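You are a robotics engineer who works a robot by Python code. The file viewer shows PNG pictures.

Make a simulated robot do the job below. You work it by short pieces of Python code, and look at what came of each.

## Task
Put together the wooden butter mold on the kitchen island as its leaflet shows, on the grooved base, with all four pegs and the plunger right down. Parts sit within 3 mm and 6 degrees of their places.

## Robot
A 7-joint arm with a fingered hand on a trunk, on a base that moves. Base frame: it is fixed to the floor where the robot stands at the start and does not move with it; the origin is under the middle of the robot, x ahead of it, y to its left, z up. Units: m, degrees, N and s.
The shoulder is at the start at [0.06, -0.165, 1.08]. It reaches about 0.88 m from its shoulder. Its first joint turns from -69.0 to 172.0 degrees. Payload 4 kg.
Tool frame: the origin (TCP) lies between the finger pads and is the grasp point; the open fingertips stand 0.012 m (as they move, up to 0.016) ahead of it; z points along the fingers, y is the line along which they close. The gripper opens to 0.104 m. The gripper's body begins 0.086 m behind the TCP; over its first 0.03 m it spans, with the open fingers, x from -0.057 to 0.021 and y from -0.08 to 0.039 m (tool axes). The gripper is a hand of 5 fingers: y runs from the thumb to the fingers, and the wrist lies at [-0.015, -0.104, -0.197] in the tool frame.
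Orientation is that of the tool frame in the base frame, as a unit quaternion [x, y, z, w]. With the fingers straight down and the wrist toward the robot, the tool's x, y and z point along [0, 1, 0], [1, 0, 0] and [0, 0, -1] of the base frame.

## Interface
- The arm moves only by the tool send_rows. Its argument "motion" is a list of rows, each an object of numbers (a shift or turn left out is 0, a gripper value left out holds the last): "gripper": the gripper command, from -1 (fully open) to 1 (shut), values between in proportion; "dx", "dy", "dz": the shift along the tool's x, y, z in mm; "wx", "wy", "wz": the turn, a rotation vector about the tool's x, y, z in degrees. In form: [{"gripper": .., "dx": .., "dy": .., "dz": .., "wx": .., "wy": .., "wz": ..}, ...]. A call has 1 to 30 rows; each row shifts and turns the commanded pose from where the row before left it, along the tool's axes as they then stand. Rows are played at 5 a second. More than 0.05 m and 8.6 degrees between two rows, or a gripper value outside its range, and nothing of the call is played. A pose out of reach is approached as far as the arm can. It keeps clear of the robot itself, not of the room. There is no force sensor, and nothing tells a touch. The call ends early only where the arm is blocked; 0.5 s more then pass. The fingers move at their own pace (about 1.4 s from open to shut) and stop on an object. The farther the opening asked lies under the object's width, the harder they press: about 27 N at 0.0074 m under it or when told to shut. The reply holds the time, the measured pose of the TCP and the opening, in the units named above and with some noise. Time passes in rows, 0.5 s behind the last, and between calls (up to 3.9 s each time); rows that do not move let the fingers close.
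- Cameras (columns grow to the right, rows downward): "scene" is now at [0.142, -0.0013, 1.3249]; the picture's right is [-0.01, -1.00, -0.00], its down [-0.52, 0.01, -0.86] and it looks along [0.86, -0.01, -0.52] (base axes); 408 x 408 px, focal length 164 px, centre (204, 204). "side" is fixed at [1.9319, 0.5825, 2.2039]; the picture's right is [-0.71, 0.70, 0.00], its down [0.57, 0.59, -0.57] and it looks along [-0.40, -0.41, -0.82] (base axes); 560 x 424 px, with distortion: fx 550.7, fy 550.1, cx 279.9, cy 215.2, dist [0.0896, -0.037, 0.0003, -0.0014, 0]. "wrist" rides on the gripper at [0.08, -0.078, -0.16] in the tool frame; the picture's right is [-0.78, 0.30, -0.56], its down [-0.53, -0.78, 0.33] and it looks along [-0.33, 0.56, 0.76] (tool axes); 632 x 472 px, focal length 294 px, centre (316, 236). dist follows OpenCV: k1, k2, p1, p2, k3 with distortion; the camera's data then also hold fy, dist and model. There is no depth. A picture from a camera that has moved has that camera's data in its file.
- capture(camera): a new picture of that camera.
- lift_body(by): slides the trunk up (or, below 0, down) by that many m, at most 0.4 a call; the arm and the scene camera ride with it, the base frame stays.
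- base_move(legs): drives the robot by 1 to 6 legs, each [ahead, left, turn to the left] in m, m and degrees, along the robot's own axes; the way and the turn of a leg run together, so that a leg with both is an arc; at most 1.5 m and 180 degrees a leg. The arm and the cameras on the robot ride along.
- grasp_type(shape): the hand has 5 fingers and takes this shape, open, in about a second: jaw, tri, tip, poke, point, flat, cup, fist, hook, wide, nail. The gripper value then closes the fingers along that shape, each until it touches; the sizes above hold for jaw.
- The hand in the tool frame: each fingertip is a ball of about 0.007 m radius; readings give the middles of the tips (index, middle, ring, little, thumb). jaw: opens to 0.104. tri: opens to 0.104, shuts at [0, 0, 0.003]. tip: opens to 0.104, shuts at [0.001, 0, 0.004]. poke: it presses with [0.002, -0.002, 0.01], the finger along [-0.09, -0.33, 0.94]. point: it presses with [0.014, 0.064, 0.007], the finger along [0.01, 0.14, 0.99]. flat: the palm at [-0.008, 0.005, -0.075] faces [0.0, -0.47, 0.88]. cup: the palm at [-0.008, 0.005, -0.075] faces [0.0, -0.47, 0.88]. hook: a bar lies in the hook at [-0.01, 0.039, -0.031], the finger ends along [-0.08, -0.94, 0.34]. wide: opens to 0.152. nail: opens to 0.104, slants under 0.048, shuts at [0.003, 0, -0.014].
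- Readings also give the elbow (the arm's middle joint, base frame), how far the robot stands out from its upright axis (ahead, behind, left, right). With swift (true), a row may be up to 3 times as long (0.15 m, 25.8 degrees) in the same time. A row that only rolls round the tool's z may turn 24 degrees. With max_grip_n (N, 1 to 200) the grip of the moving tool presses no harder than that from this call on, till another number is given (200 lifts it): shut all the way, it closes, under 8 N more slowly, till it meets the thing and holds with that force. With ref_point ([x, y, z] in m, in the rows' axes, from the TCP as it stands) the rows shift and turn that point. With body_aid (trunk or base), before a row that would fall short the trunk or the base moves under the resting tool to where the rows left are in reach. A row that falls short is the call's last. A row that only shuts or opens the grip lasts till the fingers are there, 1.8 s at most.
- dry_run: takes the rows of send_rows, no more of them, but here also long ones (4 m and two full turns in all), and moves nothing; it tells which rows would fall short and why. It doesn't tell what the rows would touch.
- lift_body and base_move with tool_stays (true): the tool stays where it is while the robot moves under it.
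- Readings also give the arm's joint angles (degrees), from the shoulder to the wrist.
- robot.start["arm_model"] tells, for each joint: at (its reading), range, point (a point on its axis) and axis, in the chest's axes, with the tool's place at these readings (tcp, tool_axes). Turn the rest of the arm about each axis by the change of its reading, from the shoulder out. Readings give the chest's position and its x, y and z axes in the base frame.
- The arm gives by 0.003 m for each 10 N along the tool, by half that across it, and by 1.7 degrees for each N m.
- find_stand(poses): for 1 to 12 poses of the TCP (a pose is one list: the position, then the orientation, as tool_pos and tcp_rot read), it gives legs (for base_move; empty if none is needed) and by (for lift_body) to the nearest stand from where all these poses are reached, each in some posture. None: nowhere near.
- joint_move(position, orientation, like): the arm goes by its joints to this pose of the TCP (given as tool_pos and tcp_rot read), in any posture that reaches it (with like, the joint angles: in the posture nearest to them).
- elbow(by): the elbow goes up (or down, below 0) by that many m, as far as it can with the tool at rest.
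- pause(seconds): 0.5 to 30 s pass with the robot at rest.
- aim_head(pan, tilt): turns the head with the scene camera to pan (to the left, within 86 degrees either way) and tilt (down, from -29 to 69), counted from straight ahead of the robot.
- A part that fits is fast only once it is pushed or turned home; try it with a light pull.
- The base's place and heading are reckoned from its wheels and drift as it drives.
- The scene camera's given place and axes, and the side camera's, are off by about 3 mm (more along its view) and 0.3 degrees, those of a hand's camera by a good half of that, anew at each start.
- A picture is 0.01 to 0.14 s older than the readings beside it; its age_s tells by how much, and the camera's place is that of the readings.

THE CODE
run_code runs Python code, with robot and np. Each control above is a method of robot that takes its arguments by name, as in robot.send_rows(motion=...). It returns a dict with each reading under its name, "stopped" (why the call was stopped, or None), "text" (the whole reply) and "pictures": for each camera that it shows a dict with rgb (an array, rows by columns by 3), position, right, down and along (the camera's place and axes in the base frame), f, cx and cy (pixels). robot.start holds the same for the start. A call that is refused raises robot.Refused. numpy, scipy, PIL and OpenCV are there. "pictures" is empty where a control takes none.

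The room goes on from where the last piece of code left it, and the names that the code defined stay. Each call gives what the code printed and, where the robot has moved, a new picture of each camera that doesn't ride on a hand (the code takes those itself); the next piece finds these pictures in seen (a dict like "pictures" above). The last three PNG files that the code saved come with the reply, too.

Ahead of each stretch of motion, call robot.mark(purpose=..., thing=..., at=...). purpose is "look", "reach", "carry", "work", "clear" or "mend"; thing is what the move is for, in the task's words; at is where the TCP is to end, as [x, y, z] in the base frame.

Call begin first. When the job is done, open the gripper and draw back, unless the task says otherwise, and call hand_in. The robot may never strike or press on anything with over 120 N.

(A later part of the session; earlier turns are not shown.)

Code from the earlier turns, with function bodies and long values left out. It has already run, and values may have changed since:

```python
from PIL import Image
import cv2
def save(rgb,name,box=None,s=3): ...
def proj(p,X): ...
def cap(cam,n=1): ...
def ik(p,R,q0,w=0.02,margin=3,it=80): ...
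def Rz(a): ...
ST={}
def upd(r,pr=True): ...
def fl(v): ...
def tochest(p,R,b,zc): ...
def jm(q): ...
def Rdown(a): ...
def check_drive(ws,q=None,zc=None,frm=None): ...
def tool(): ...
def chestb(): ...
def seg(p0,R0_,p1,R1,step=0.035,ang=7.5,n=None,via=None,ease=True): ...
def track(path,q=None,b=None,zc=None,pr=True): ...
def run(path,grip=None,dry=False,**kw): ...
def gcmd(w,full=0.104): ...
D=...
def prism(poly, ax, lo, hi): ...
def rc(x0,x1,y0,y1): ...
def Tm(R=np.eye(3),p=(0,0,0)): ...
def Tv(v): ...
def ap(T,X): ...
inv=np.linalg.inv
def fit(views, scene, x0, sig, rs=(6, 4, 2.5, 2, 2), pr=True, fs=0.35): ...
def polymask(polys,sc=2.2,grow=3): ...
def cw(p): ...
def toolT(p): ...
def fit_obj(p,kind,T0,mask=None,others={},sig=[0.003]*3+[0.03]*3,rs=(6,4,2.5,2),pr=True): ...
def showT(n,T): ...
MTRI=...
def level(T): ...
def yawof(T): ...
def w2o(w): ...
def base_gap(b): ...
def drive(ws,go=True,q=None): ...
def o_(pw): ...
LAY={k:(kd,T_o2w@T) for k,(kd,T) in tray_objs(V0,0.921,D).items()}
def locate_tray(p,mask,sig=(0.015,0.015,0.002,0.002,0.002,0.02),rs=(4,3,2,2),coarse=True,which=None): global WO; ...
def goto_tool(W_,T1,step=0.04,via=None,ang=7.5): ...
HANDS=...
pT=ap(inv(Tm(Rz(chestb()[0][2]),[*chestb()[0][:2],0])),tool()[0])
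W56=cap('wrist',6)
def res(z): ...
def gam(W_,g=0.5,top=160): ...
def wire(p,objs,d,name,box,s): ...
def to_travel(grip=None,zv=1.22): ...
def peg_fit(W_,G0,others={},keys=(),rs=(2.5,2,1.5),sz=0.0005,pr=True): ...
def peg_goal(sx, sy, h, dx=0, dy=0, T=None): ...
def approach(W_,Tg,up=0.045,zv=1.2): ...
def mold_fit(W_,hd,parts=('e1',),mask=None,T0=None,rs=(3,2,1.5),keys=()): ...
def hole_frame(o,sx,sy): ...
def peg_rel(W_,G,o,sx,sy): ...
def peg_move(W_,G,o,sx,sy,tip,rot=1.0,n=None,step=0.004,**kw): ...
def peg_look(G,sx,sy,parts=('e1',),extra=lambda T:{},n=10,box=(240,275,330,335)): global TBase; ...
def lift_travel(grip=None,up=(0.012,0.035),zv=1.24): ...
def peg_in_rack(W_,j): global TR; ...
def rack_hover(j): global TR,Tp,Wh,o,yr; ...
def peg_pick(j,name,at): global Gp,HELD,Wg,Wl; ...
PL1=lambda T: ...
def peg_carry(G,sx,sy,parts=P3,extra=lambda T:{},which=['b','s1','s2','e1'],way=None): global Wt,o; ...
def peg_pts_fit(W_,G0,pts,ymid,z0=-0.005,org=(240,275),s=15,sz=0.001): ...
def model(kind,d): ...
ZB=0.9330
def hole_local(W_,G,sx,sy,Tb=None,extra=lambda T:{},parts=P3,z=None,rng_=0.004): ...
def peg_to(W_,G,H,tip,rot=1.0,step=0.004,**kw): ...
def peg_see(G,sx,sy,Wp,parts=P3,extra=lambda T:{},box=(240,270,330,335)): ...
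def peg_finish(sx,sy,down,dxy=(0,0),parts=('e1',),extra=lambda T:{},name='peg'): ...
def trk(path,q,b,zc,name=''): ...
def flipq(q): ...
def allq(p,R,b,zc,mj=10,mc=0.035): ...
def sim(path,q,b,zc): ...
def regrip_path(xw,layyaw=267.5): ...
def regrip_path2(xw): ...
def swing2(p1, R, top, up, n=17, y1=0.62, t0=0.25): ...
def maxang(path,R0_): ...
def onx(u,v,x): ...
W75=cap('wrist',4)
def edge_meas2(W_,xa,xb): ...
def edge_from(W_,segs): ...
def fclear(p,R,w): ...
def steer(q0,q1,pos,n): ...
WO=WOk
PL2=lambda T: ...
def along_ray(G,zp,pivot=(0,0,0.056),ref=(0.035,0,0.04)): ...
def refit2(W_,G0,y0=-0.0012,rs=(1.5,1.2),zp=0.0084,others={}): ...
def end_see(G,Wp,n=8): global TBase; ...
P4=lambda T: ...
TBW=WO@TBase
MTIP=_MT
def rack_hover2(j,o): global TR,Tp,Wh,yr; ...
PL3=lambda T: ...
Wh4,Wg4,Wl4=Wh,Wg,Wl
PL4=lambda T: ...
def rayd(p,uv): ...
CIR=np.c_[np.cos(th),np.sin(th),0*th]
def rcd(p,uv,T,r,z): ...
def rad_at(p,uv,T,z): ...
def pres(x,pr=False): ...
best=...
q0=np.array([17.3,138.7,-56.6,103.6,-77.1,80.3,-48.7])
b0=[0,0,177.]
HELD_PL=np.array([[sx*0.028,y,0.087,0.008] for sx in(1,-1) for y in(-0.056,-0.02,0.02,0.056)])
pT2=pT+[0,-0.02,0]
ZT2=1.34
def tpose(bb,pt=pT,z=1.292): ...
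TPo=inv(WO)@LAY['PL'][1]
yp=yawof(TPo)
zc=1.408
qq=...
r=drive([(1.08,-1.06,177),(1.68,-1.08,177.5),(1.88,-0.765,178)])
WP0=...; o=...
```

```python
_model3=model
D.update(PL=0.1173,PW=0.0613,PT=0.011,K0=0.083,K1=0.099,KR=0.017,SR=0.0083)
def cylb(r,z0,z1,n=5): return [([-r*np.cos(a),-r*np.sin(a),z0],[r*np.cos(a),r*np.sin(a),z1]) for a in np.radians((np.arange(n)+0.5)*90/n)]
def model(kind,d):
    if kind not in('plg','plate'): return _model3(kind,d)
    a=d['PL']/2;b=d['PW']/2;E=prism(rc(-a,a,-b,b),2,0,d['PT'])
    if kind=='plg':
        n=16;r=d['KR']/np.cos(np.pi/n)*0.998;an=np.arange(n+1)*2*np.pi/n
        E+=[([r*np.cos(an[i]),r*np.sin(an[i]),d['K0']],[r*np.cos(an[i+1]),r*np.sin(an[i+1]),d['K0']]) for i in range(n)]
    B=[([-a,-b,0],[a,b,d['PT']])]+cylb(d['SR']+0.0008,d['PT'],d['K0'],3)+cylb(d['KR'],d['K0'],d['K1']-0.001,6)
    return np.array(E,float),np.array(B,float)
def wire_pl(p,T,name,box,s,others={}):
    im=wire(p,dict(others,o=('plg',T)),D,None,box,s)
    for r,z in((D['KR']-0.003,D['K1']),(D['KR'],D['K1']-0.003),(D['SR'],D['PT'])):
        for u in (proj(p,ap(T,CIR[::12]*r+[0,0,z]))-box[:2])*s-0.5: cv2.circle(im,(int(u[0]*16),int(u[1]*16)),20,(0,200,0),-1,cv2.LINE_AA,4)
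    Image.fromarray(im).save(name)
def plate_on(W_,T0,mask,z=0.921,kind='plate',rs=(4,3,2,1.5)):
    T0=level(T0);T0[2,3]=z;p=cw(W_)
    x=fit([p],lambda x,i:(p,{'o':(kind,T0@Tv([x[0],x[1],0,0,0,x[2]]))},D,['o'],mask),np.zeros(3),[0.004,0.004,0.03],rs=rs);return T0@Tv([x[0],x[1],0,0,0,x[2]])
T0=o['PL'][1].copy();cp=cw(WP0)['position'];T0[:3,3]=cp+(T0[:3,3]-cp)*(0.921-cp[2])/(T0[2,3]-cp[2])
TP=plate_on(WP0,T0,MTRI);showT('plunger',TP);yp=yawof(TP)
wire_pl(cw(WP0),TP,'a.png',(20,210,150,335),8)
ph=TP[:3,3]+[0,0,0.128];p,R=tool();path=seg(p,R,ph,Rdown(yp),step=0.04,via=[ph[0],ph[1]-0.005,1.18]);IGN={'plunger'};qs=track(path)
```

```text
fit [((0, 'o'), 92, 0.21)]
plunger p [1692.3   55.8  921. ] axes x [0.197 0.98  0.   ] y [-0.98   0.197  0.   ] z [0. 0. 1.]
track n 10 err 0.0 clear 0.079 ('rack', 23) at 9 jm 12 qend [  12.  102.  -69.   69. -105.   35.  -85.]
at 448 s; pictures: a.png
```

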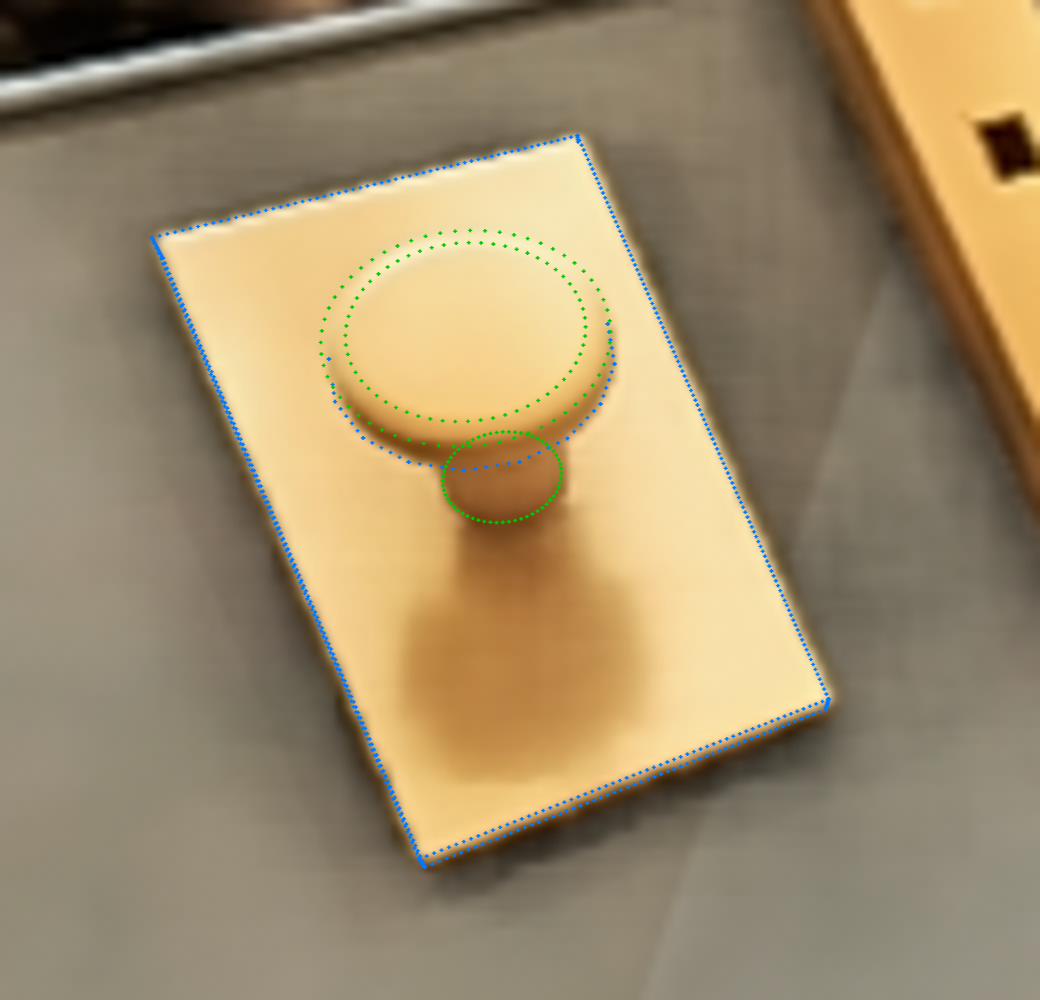

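```python
run(path,grip=gcmd(0.052));print(ST['fingertips'])
WP1=cap('wrist',10);save(WP1['rgb'].clip(0,255),'a.png',(130,130,430,430),4)
```

```text
t 450.5 stop None pos [1.6929, 0.0566, 1.0479] rot [0.1, 0.995, 0.001, 0.002] w 0.0518 q [10.9, 102.1, -67.9, 69.2, -104.9, 34.5, -83.9] base [1.8558, -0.7546, 176.5] chest [1.8569, -0.7468, 1.4075]
  err mm [ 0.6  0.8 -1.1] deg [ 0.09 -0.24 -0.14] elbow [1.8288, -0.2511, 1.4579]
[[0.009, 0.0332, 0.004], [-0.0085, 0.0331, 0.0047], [-0.0247, -0.0072, -0.0549], [-0.0371, -0.0088, -0.0627], [0.001, -0.034, 0.0036]]
at 450 s; pictures: scene, side, a.png
```

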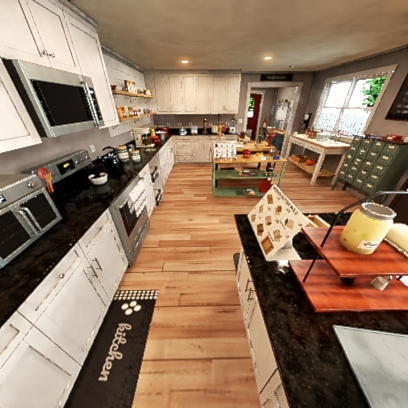

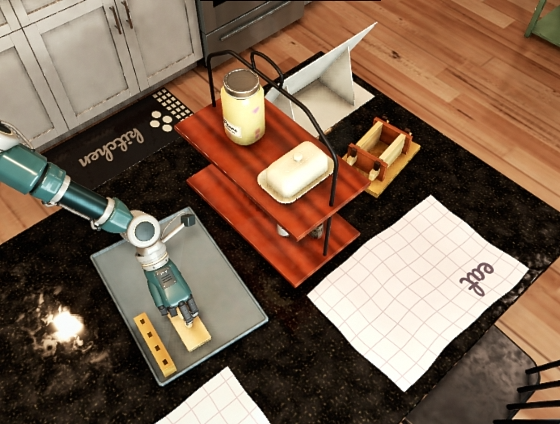

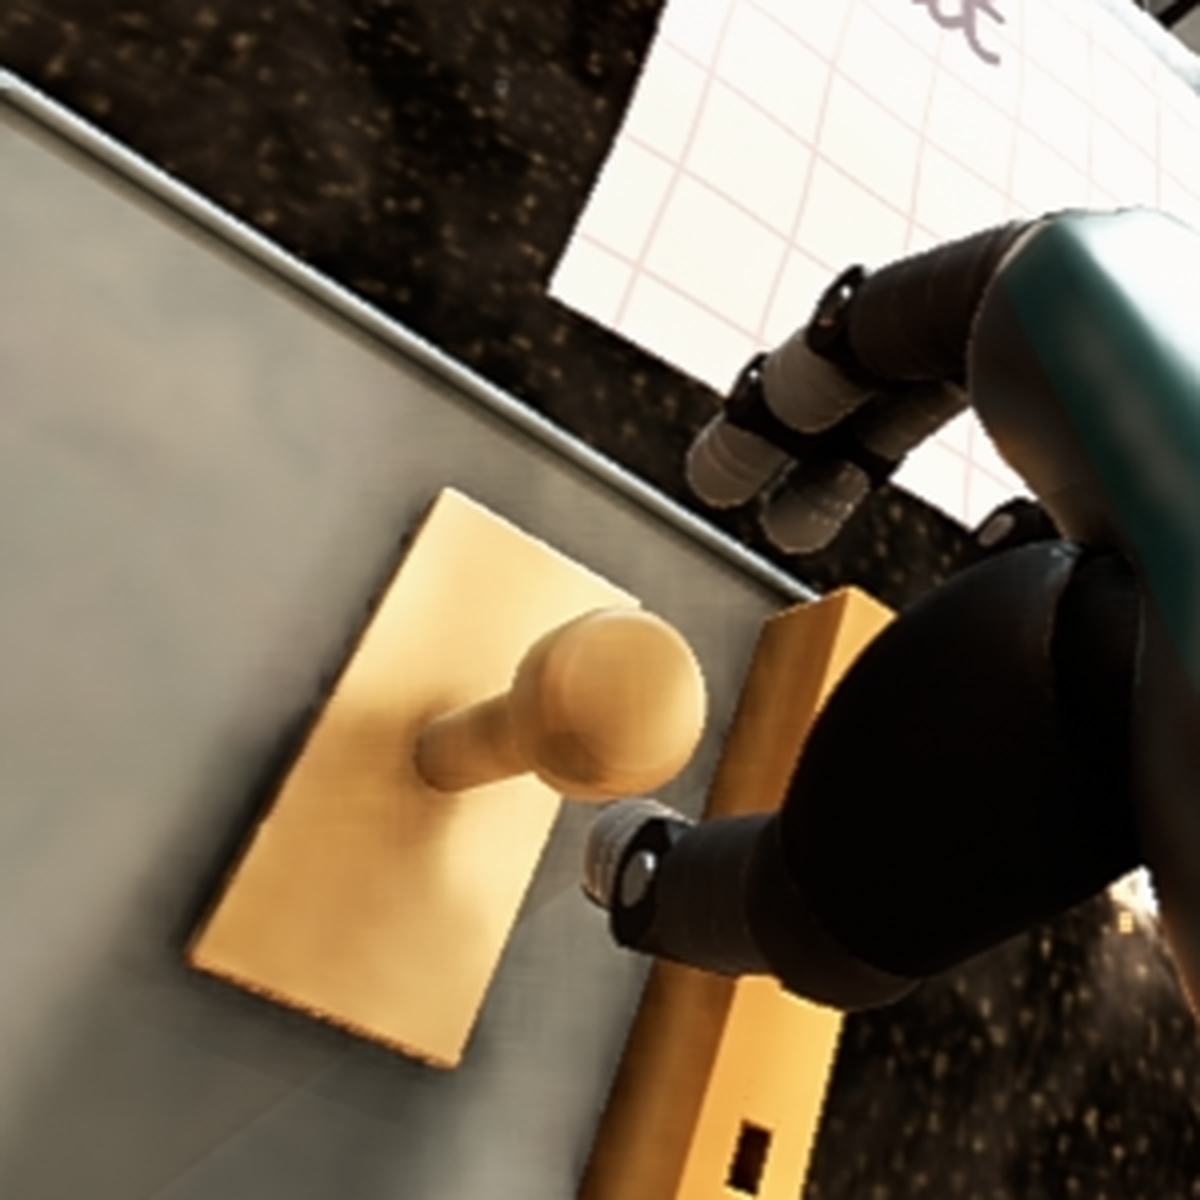

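```python
def pm(polys,org,s,grow=2): return polymask([np.array(q)/s+org for q in polys],sc=1,grow=grow)
MP52=pm([[(680,470),(850,255),(1200,190),(1200,1000),(870,1020),(610,950),(578,860),(630,795),(780,810),(810,700),(900,610),(760,560)]],(130,130),4)
TP1=plate_on(WP1,TP,MP52,kind='plg');showT('in tool',inv(toolT(WP1))@TP1)
print('knob in tool',np.round(ap(inv(toolT(WP1))@TP1,[0,0,0.09])*1000,1))
wire_pl(cw(WP1),TP1,'a.png',(165,240,320,410),7)
T6=fit_obj(cw(WP1),'plg',TP1,MP52,sig=[0.003]*3+[0.02]*3,rs=(2.5,2,1.5));showT('free',T6);print(np.round(fit.sd*[1e3,1e3,1e3,57,57,57],2))
```

```text
fit [((0, 'o'), 65, 0.13)]
in tool p [  1.7  -4.7 126.8] axes x [-0.001  1.     0.002] y [ 1.     0.001 -0.005] z [-0.005  0.002 -1.   ]
knob in tool [ 1.2 -4.5 36.8]
fit [((0, 'o'), 75, 0.05)]
free p [1690.3   52.5  922.8] axes x [ 0.198  0.98  -0.   ] y [-0.98   0.198  0.008] z [ 0.008 -0.001  1.   ]
[0.32 0.25 0.67 0.24 0.2  0.21]
at 450 s; pictures: a.png
```

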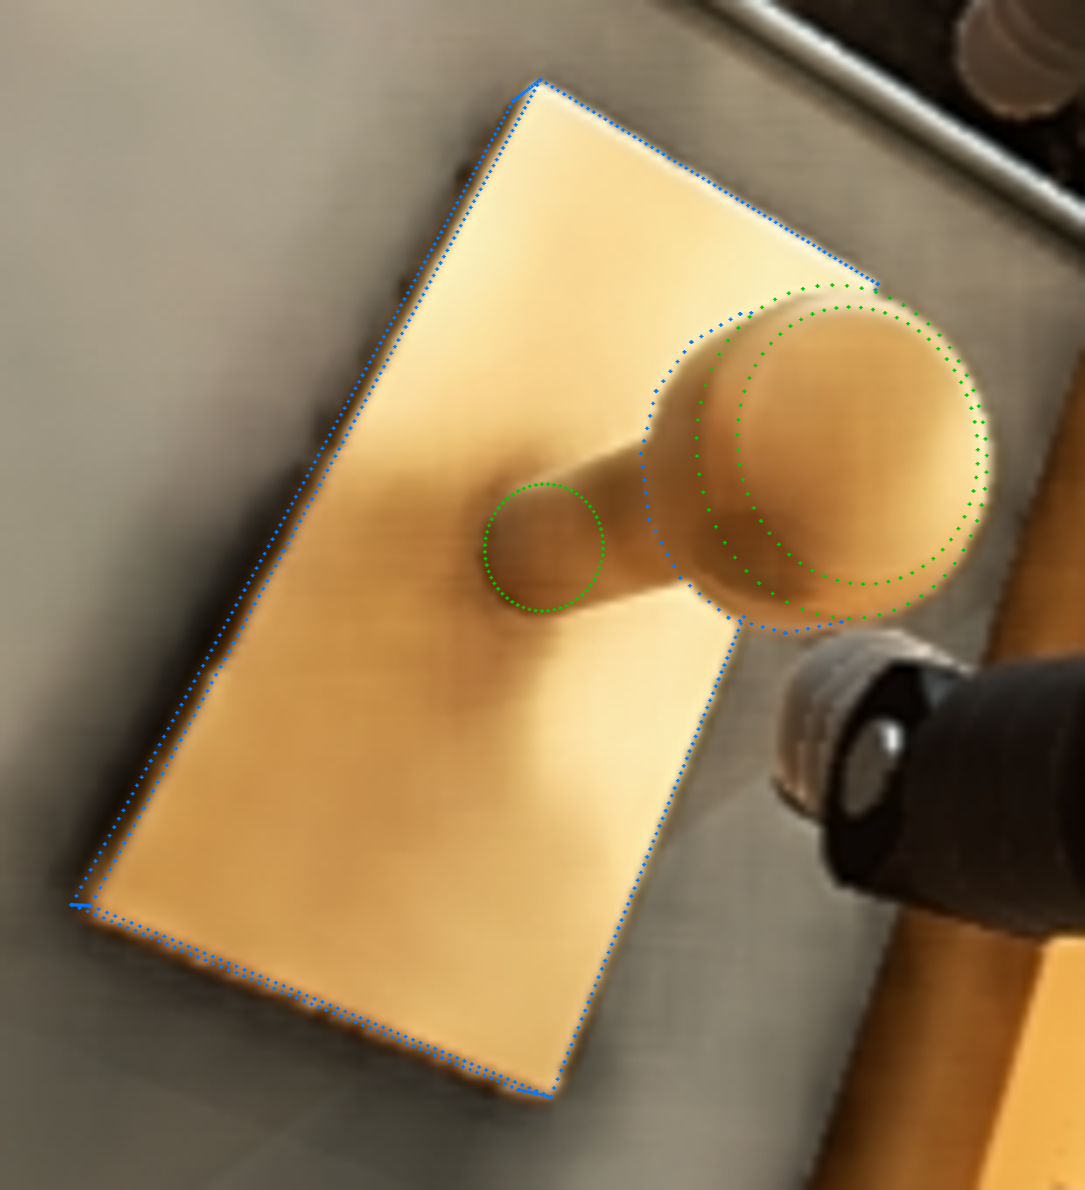

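```python
Rg=Rdown(yawof(TP1));kn=ap(TP1,[0,0,0.090]);Tg=Tm(Rg,kn-Rg@[0.0003,0.0,0.0035])
pa=goto_tool(WP1,Tg,step=0.013);p,R=tool();pe,Re=pa[-1]
path=[(np.r_[p[:2]+(pe-p)[:2]*f,p[2]+(pe-p)[2]*g],Re) for f,g in((0.5,0.15),(0.9,0.45),(1,0.8),(1,1))]
run(path,grip=[gcmd(0.052),gcmd(0.052),gcmd(0.048),gcmd(0.045)]);print(ST['fingertips'])
WP2=cap('wrist',10)
MP45=pm([[(660,500),(850,255),(1200,190),(1200,1000),(870,1020),(610,950),(570,860),(610,770),(780,790),(810,700),(900,610),(760,600)]],(130,130),4)
TP2=plate_on(WP2,TP1,MP45,kind='plg');print('knob in tool',np.round(ap(inv(toolT(WP2))@TP2,[0,0,0.09])*1000,1))
wire_pl(cw(WP2),TP2,'a.png',(165,220,360,410),6)
```

```text
t 451.7 stop None pos [1.6899, 0.0524, 1.0155] rot [0.1, 0.995, 0.0, -0.001] w 0.0441 q [10.0, 97.8, -67.8, 66.8, -108.6, 33.4, -80.4] base [1.8558, -0.7546, 176.5] chest [1.8568, -0.7469, 1.4075]
  err mm [-1.3 -0.   0.9] deg [-0.02  0.06  0.06] elbow [1.8246, -0.2484, 1.4356]
[[0.009, 0.029, 0.004], [-0.0087, 0.0291, 0.0036], [-0.0246, -0.007, -0.0558], [-0.0357, -0.0083, -0.0615], [-0.0004, -0.0297, 0.0036]]
fit [((0, 'o'), 114, 0.09)]
knob in tool [-1.5  0.3  4.3]
at 452 s; pictures: scene, side, a.png
```

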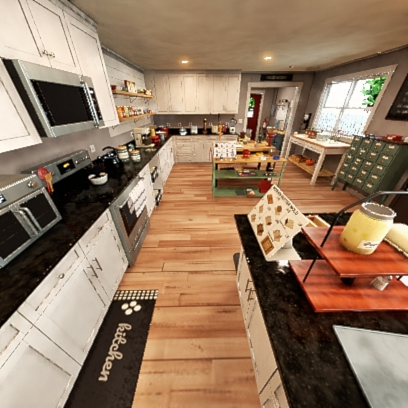

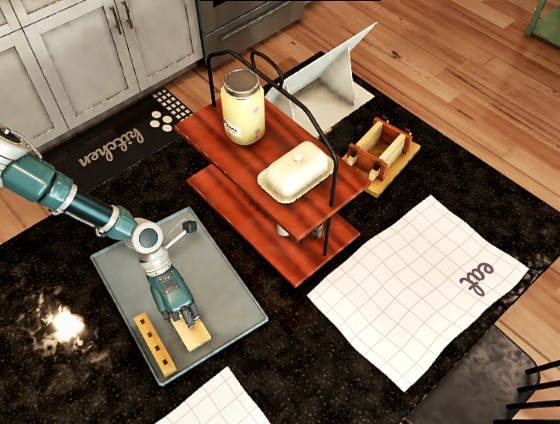

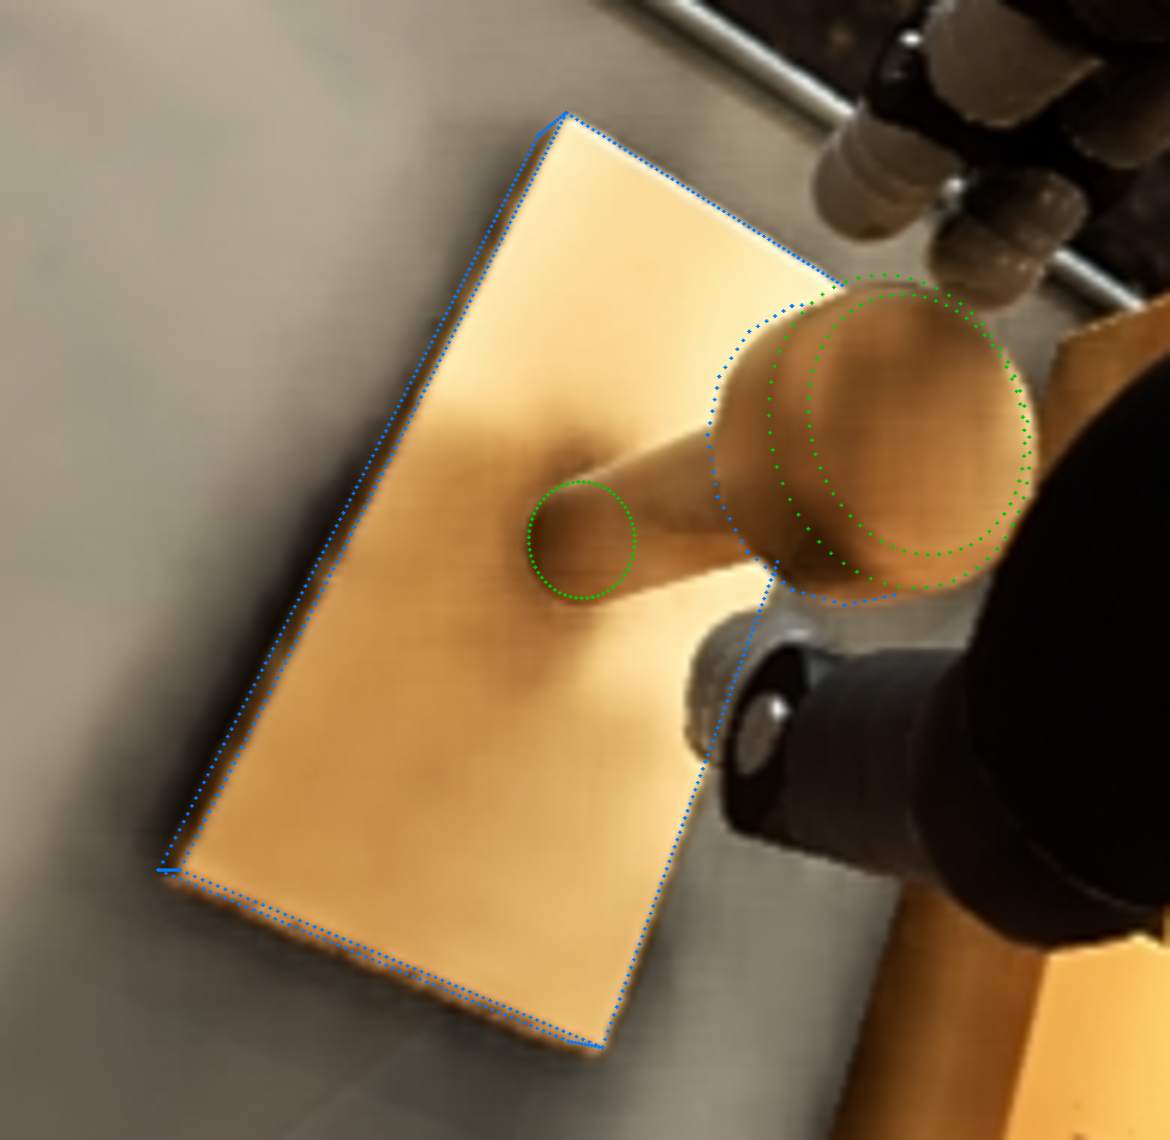

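```python
VS=[WP1,WP2,Wl4,Wg4,W56,W75];MS_=[MP52,MP45,MTIP,MTIP,MTIP,pm([[(0,780),(100,700),(260,800),(380,660),(560,580),(1080,620),(1080,990),(0,990)]],(300,110),9)]
xb=best.x;Ts=[TP1,TP2]+[Tm(Rz(xb[6+4*i+2]),[xb[6+4*i],xb[7+4*i],0.921]) for i in (2,3,0,1)]
keys=('PL','PW','PT','K0','KR')
def scn(x,i):
    d=dict(D);d.update(zip(keys,x[:5]));y=x[6+6*i:12+6*i];return cw(VS[i]),{'o':('plg' if i in(0,1,4,5) else 'plate',Ts[i]@Tm(p=[0,0,x[5]])@Tv(y))},d,['o'],MS_[i]
x=fit(VS,scn,np.r_[[0.118,0.0613,0.011,0.083,0.017],0,np.zeros(36)],np.r_[[0.002]*5,0.0005,np.tile([0.003,0.003,0.0004,0.002,0.002,0.02],6)],rs=(3,2,1.5,1.5))
print(dict(zip(keys,np.round(x[:5]*1000,2))),x[5],np.round(fit.sd[:6]*1000,2));print(np.round(x[6:].reshape(6,6)*[1e3,1e3,1e3,57,57,57],2))
p_,o_2,d_,_,_=scn(x,1);print('knob in tool',np.round(ap(inv(toolT(WP2))@o_2['o'][1],[0,0,0.09])*1000,1))
wire(p_,o_2,d_,'a.png',(180,330,290,405),12);save(WP2['rgb'].clip(0,255),'b.png',(180,330,290,405),12)
p_,o_3,d_,_,_=scn(x,5);wire(gam(p_,0.7),o_3,d_,'c.png',(290,110,390,210),11)
```

```text
fit [((0, 'o'), 64, 0.12), ((1, 'o'), 115, 0.09), ((2, 'o'), 168, 0.04), ((3, 'o'), 184, 0.05), ((4, 'o'), 161, 0.06), ((5, 'o'), 56, 0.07)]
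{'PL': np.float64(118.23), 'PW': np.float64(61.93), 'PT': np.float64(10.82), 'K0': np.float64(82.96), 'KR': np.float64(16.63)} 4.0105380559634346e-05 [0.28 0.15 0.3  0.53 0.21 0.48]
[[-0.34  0.06 -0.14  0.12 -0.08  0.21]
 [-0.28 -0.3  -0.1   0.01 -0.01 -0.08]
 [-0.19 -0.02 -0.08  0.   -0.   -0.03]
 [-0.31  0.07  0.24  0.   -0.   -0.14]
 [ 0.63 -0.1   0.05  0.   -0.03  0.09]
 [-1.15  0.73  0.1  -0.01 -0.03 -0.16]]
knob in tool [-1.8  0.   4.4]
at 452 s; pictures: a.png, b.png, c.png
```

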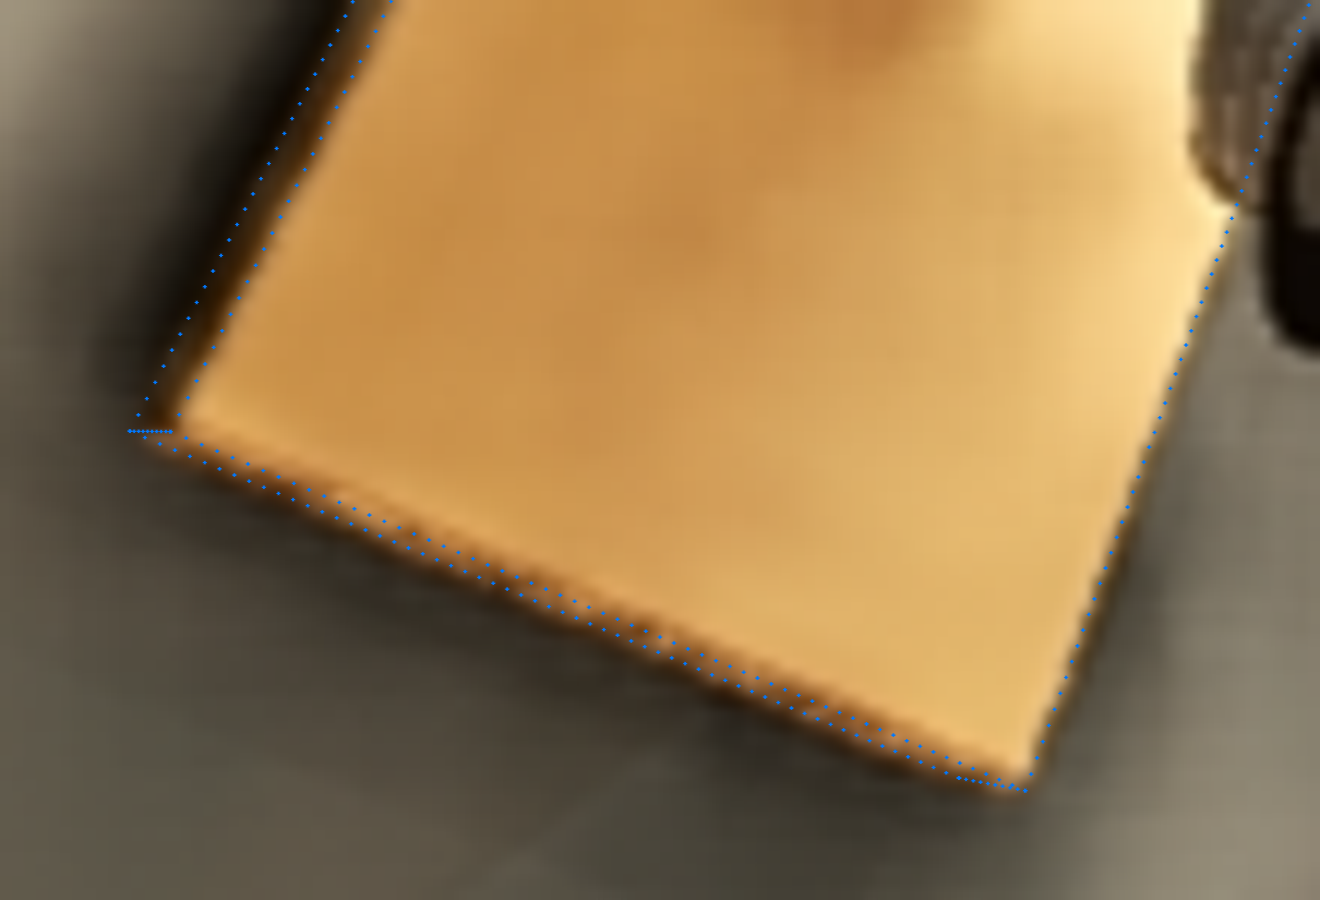

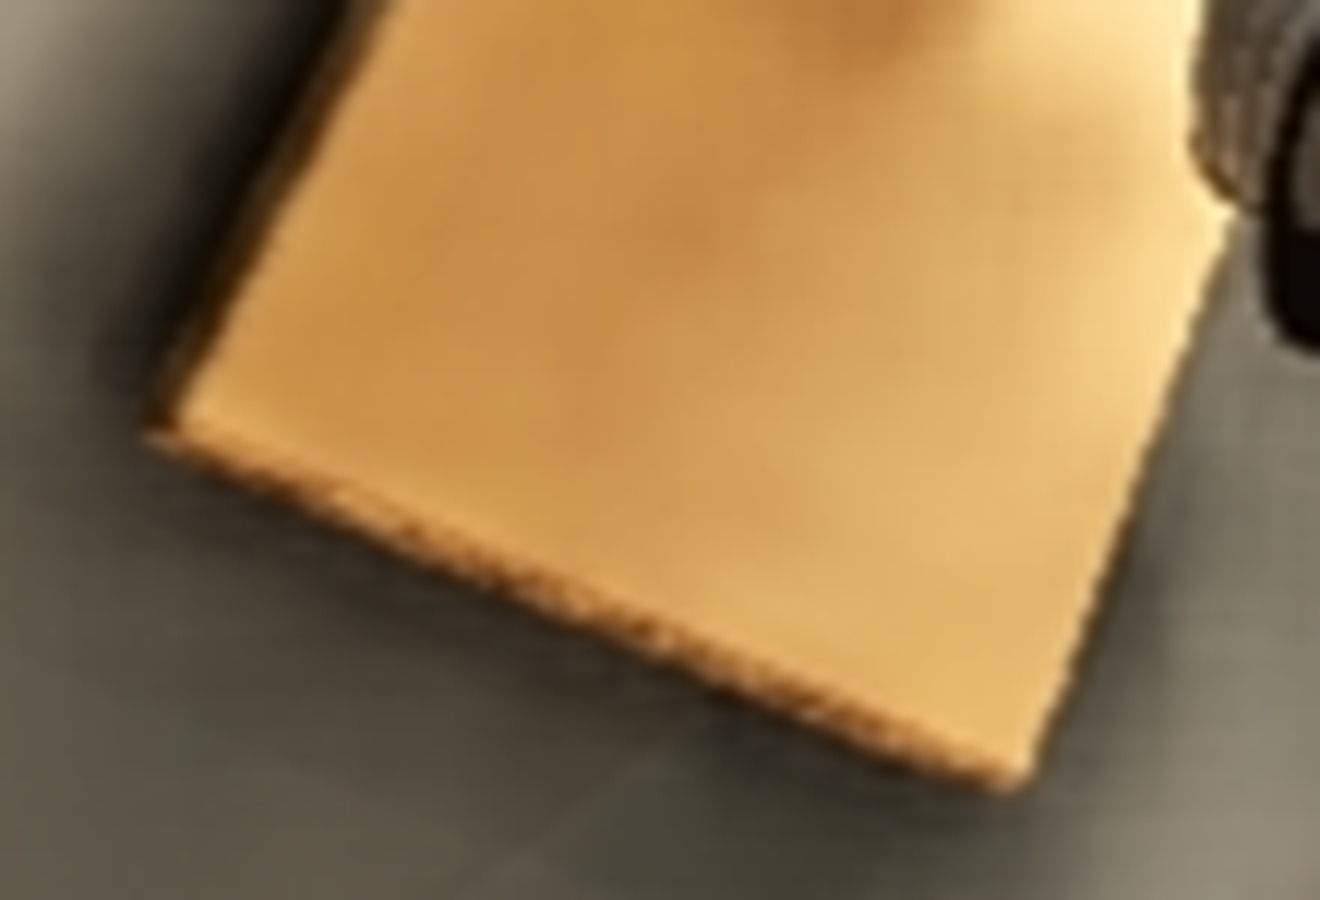

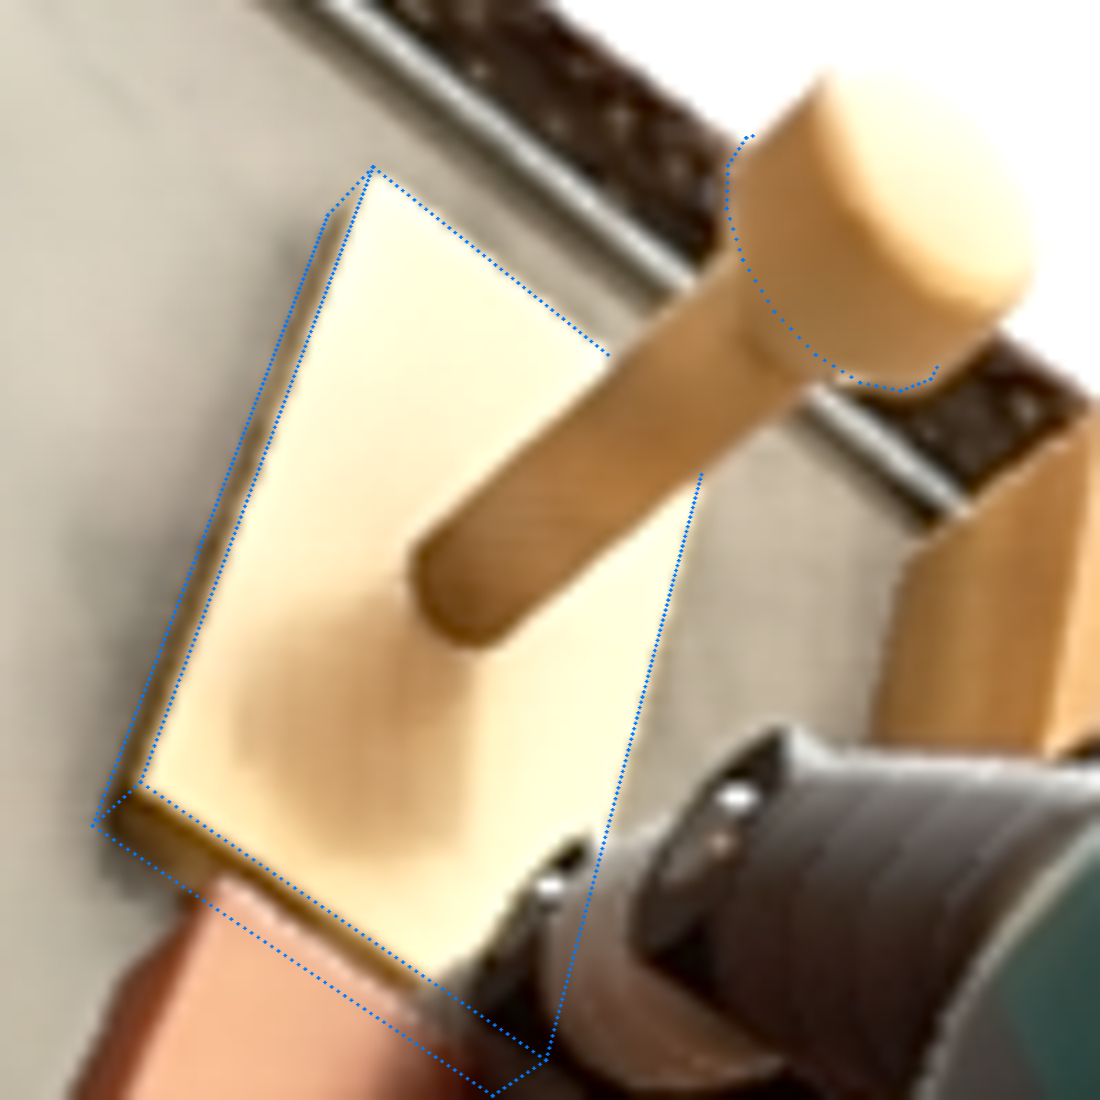

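```python
D.update(PL=0.118,PW=0.0618,KR=0.0167)
upd(robot.send_rows(motion=[{'dx':-1.6,'dy':-0.1,'dz':0.8,'gripper':gcmd(0.040)},{'gripper':1}],max_grip_n=12));print(ST['fingertips'])
WP3=cap('wrist',10)
MPL=pm([[(790,200),(900,0),(1170,0),(1170,960),(900,920),(690,820),(680,650),(720,570),(800,560),(960,600),(1030,500),(1010,340),(800,290)]],(165,220),6)
T3=fit_obj(cw(WP3),'plg',o_2['o'][1],MPL,sig=[0.003]*3+[0.03]*3,rs=(4,3,2,1.5));showT('free',T3);showT('in tool',inv(toolT(WP3))@T3);print('knob in tool',np.round(ap(inv(toolT(WP3))@T3,[0,0,0.09])*1000,1))
wire_pl(cw(WP3),T3,'a.png',(165,220,360,410),6)
```

```text
t 453.4 stop None pos [1.6921, 0.0516, 1.0133] rot [0.099, 0.995, 0.0, -0.001] w 0.0271 q [9.9, 97.9, -68.0, 66.9, -108.7, 33.1, -80.0] base [1.8558, -0.7546, 176.5] chest [1.8568, -0.7468, 1.4075]
[[0.0097, 0.0189, 0.0038], [-0.009, 0.0208, 0.0032], [-0.0249, -0.0073, -0.06], [-0.0365, -0.0068, -0.0653], [0.0004, -0.0209, 0.0023]]
fit [((0, 'o'), 100, 0.08)]
free p [1691.8   53.   921.5] axes x [0.182 0.983 0.004] y [-0.983  0.182  0.004] z [ 0.004 -0.005  1.   ]
in tool p [-0.5 -0.7 93.7] axes x [ 0.017  1.    -0.003] y [ 1.    -0.017 -0.002] z [-0.002 -0.003 -1.   ]
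knob in tool [-0.7 -1.   3.7]
at 453 s; pictures: scene, side, a.png
```

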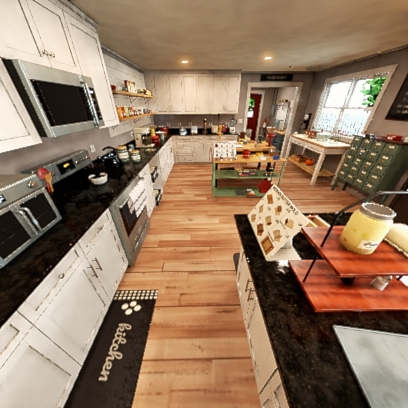

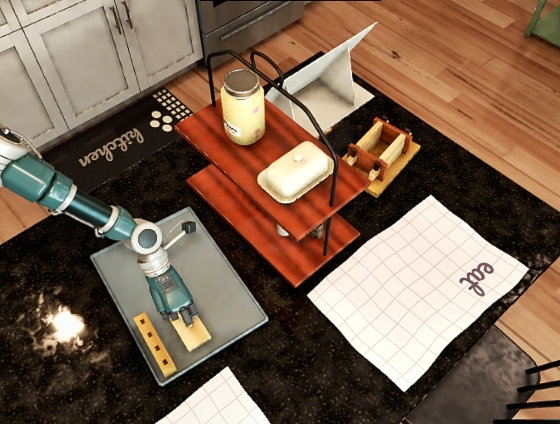

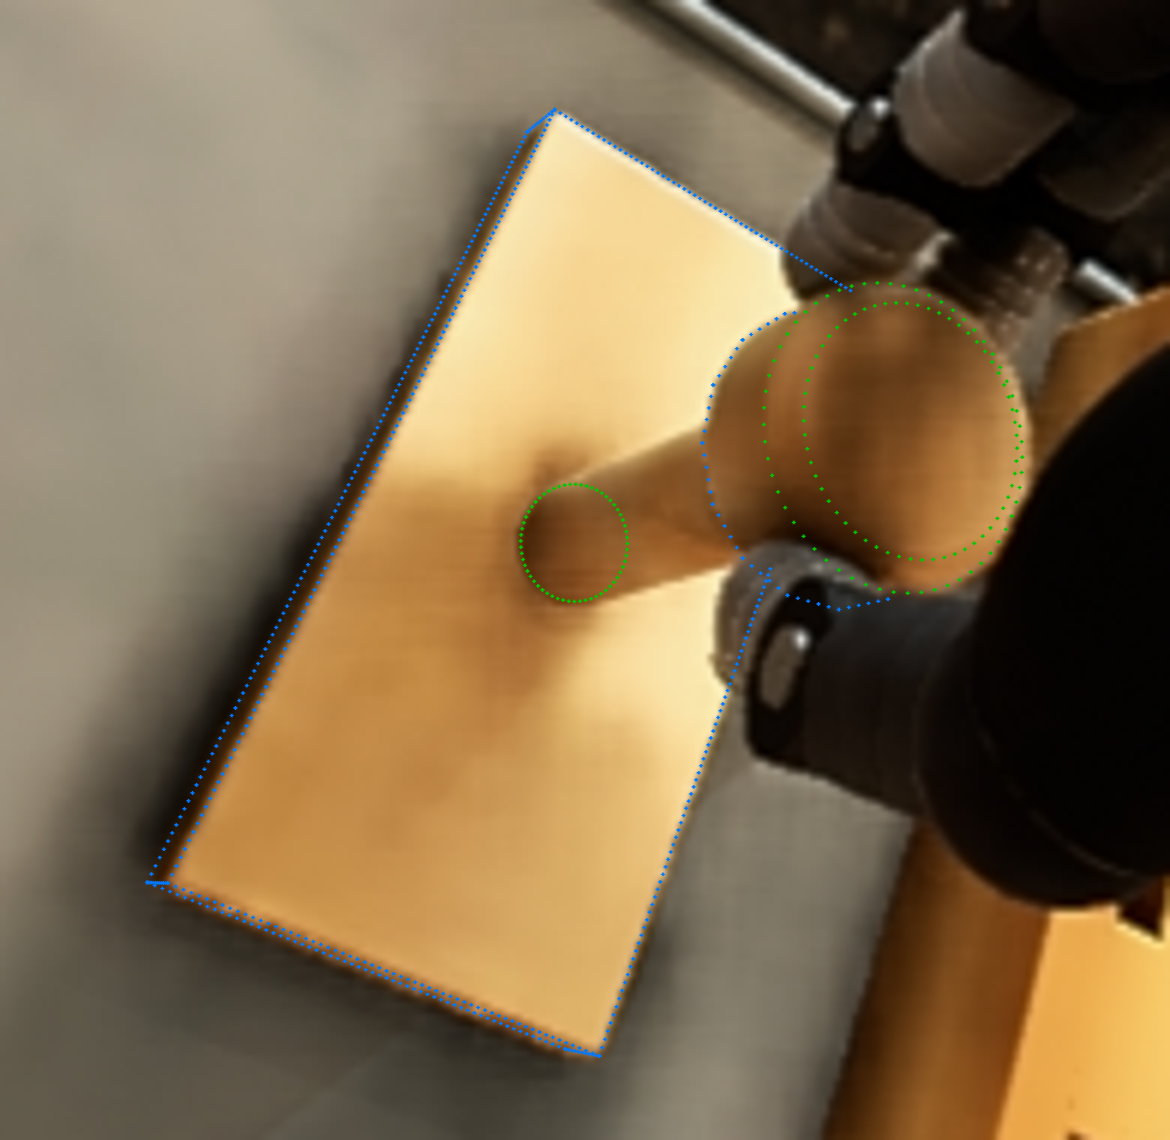

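```python
GP3=inv(toolT(WP3))@T3
robot.mark(purpose='carry',thing='plunger',at=fl(o_(ap(TBW,[0,0,0.095]))))
p,R=tool();run([(p+[0,0,z],R) for z in (0.004,0.012,0.026,0.045,0.058)]);print(ST['fingertips']);HELD=HELD_PL;ONTRAY=['RK']
def pl_held(W_,G0,others={},rs=(3,2,1.5),sz=0.0006,sr=0.03):
    Tt=toolT(W_);p=cw(W_);Pv=Tm(p=[0,0,0.09])
    x=fit([p],lambda x,i:(p,dict(others,o=('plg',Tt@G0@Pv@Tv(x)@inv(Pv))),D,['o'],MPL),np.zeros(6),[0.001,0.001,sz,sr,sr,0.05],rs=rs);G=G0@Pv@Tv(x)@inv(Pv)
    print('  knob',np.round(ap(G,[0,0,0.09])*1000,2),'plate',np.round(G[:3,3]*1000,2),'x',np.round(G[:3,0],3),'z',np.round(G[:3,2],3));return G
WP4=cap('wrist',10);GP4=pl_held(WP4,GP3,rs=(5,3,2,1.5));wire_pl(cw(WP4),toolT(WP4)@GP4,'a.png',(165,220,360,410),6)
```

```text
t 454.9 stop None pos [1.6918, 0.0533, 1.0735] rot [0.1, 0.995, 0.0, -0.002] w 0.025 q [10.6, 105.9, -67.4, 72.7, -103.1, 34.8, -84.0] base [1.8558, -0.7546, 176.5] chest [1.8569, -0.7469, 1.4075]
  err mm [-0.3  1.7  2.2] deg [ 0.01  0.11 -0.11] elbow [1.8278, -0.2528, 1.4835]
[[0.0077, 0.0197, 0.0039], [-0.0092, 0.0214, 0.0043], [-0.0248, -0.004, -0.0659], [-0.0364, -0.0062, -0.0701], [-0.0003, -0.02, 0.0029]]
fit [((0, 'o'), 120, 0.09)]
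  knob [-0.82 -0.5   3.78] plate [-1.62 -0.28 93.77] x [ 0.006  1.    -0.002] z [ 0.009 -0.002 -1.   ]
at 455 s; pictures: scene, side, a.png
```

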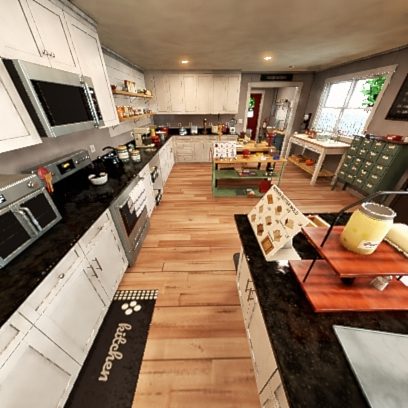

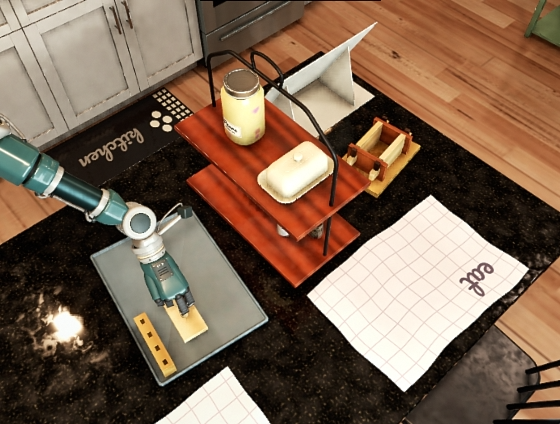

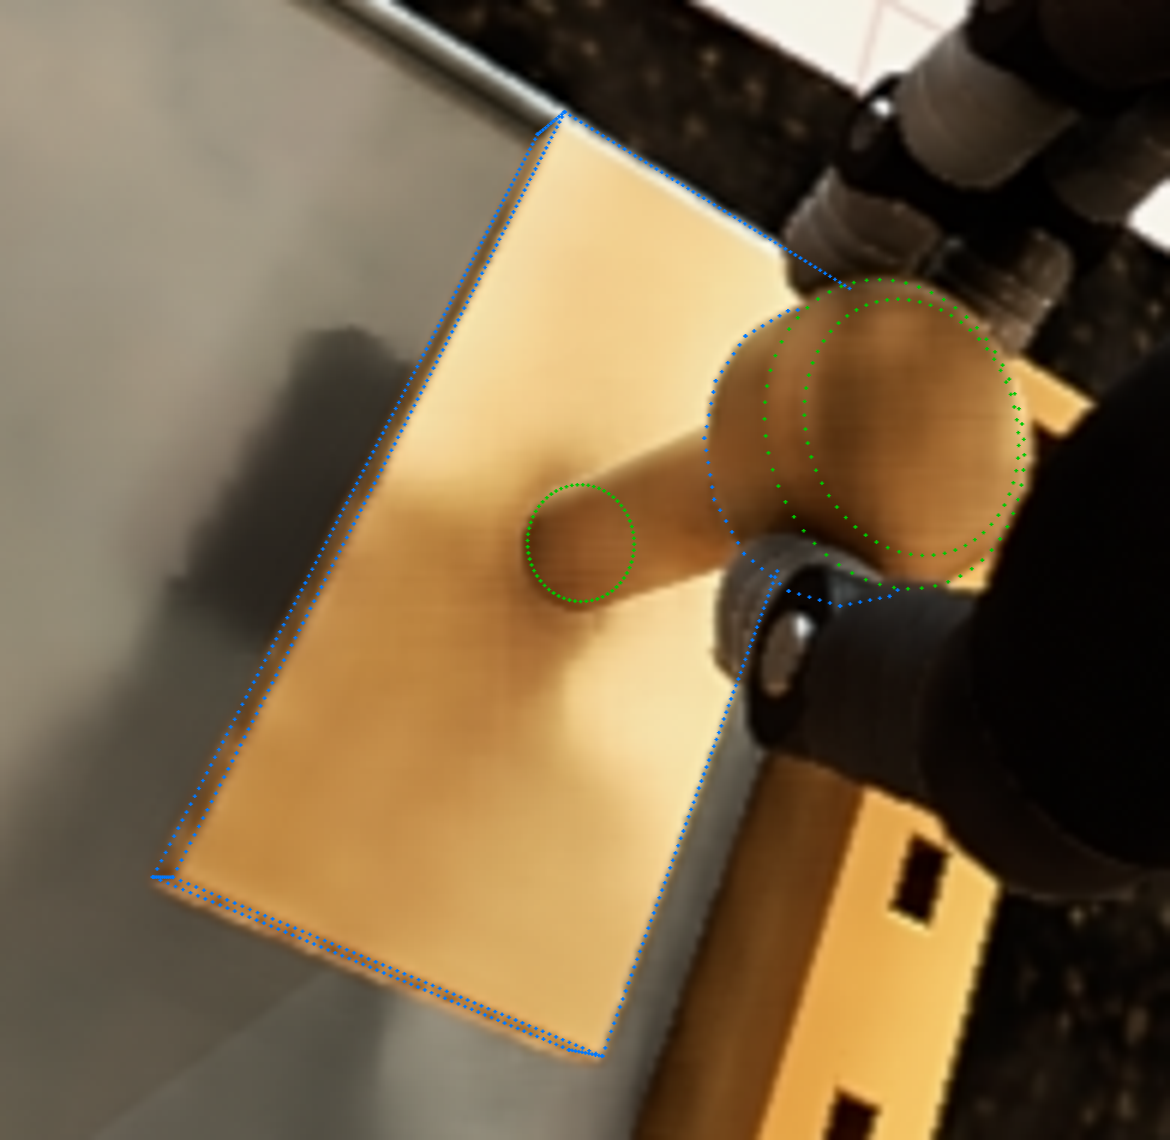

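```python
IGN=set();b,zc=chestb();p2,R2=tpose(b,pT2,ZT2);p,R=tool()
path=seg(p,R,p2,R2,step=0.04,via=[p[0],p[1],1.26]);qs=track(path)
WAY5=[(1.68,-1.08,177.5),(1.11,-1.06,177),(0.99,-0.728,177)]
if min(jm(q) for q in qs)>4:
    run(path);print(ST['fingertips']);W_=cap('wrist',4);GP5=pl_held(W_,GP4)
    if ap(GP5,[0,0,0.09])[2]<0.0055 and tool()[0][2]>1.33:
        r=drive(WAY5);print(r['stopped'],ST['fingertips'])
        WP6=cap('wrist',10);GP6=pl_held(WP6,GP5,rs=(5,3,2,1.5));save(gam(WP6,0.8)['rgb'].clip(0,255),'a.png',(0,150,420,440),3)
```

```text
track n 11 err 0.0 clear 0.035 ('rack', 31) at 0 jm 6 qend [ 16. 141. -54.  96. -73.  84. -57.]
t 457.7 stop None pos [1.752, -0.0913, 1.3386] rot [0.532, 0.847, -0.002, 0.001] w 0.0259 q [21.7, 138.3, -53.4, 96.3, -77.7, 88.7, -56.5] base [1.8558, -0.7546, 176.5] chest [1.858, -0.7476, 1.4079]
  err mm [ 0.8 -0.3 -1.4] deg [-0.25  0.03  0.41] elbow [1.9005, -0.3514, 1.6384]
[[0.0089, 0.0185, 0.0044], [-0.0094, 0.0205, 0.003], [-0.0248, -0.004, -0.0659], [-0.0364, -0.0062, -0.0701], [-0.0004, -0.0216, 0.0033]]
fit [((0, 'o'), 121, 0.2)]
  knob [-8.84  1.05 -0.16] plate [ 0.85 -3.13 89.22] x [0.018 0.999 0.045] z [-0.108  0.046 -0.993]
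leg [0.186 0.32  0.006] min clear 0.123 ('up', 24) at 17 base gap 0.052 ymin -1.056
leg [ 0.57   0.007 -0.5  ] min clear 0.062 ('arch', 27) at 11 base gap 0.372 ymin -1.056
leg [ 0.137 -0.325  0.   ] min clear 0.062 ('leaf', 31) at 11 base gap 0.048 ymin -1.028
t 466.1 stop None pos [0.863, -0.0355, 1.3392] rot [0.539, 0.842, -0.003, 0.001] w 0.0256 q [21.7, 138.5, -53.3, 96.5, -77.5, 88.8, -56.3] base [0.9657, -0.6981, 176.2] chest [0.961, -0.6908, 1.4078]
None [[0.0089, 0.0185, 0.0044], [-0.008, 0.0206, 0.0025], [-0.0248, -0.004, -0.0659], [-0.0364, -0.0062, -0.0701], [-0.0004, -0.0216, 0.0033]]
fit [((0, 'o'), 149, 0.13)]
  knob [-8.52  2.24 -0.07] plate [ 2.69 -3.47 89.05] x [0.011 0.998 0.063] z [-0.125  0.063 -0.99 ]
at 466 s; pictures: scene, side, a.png
```

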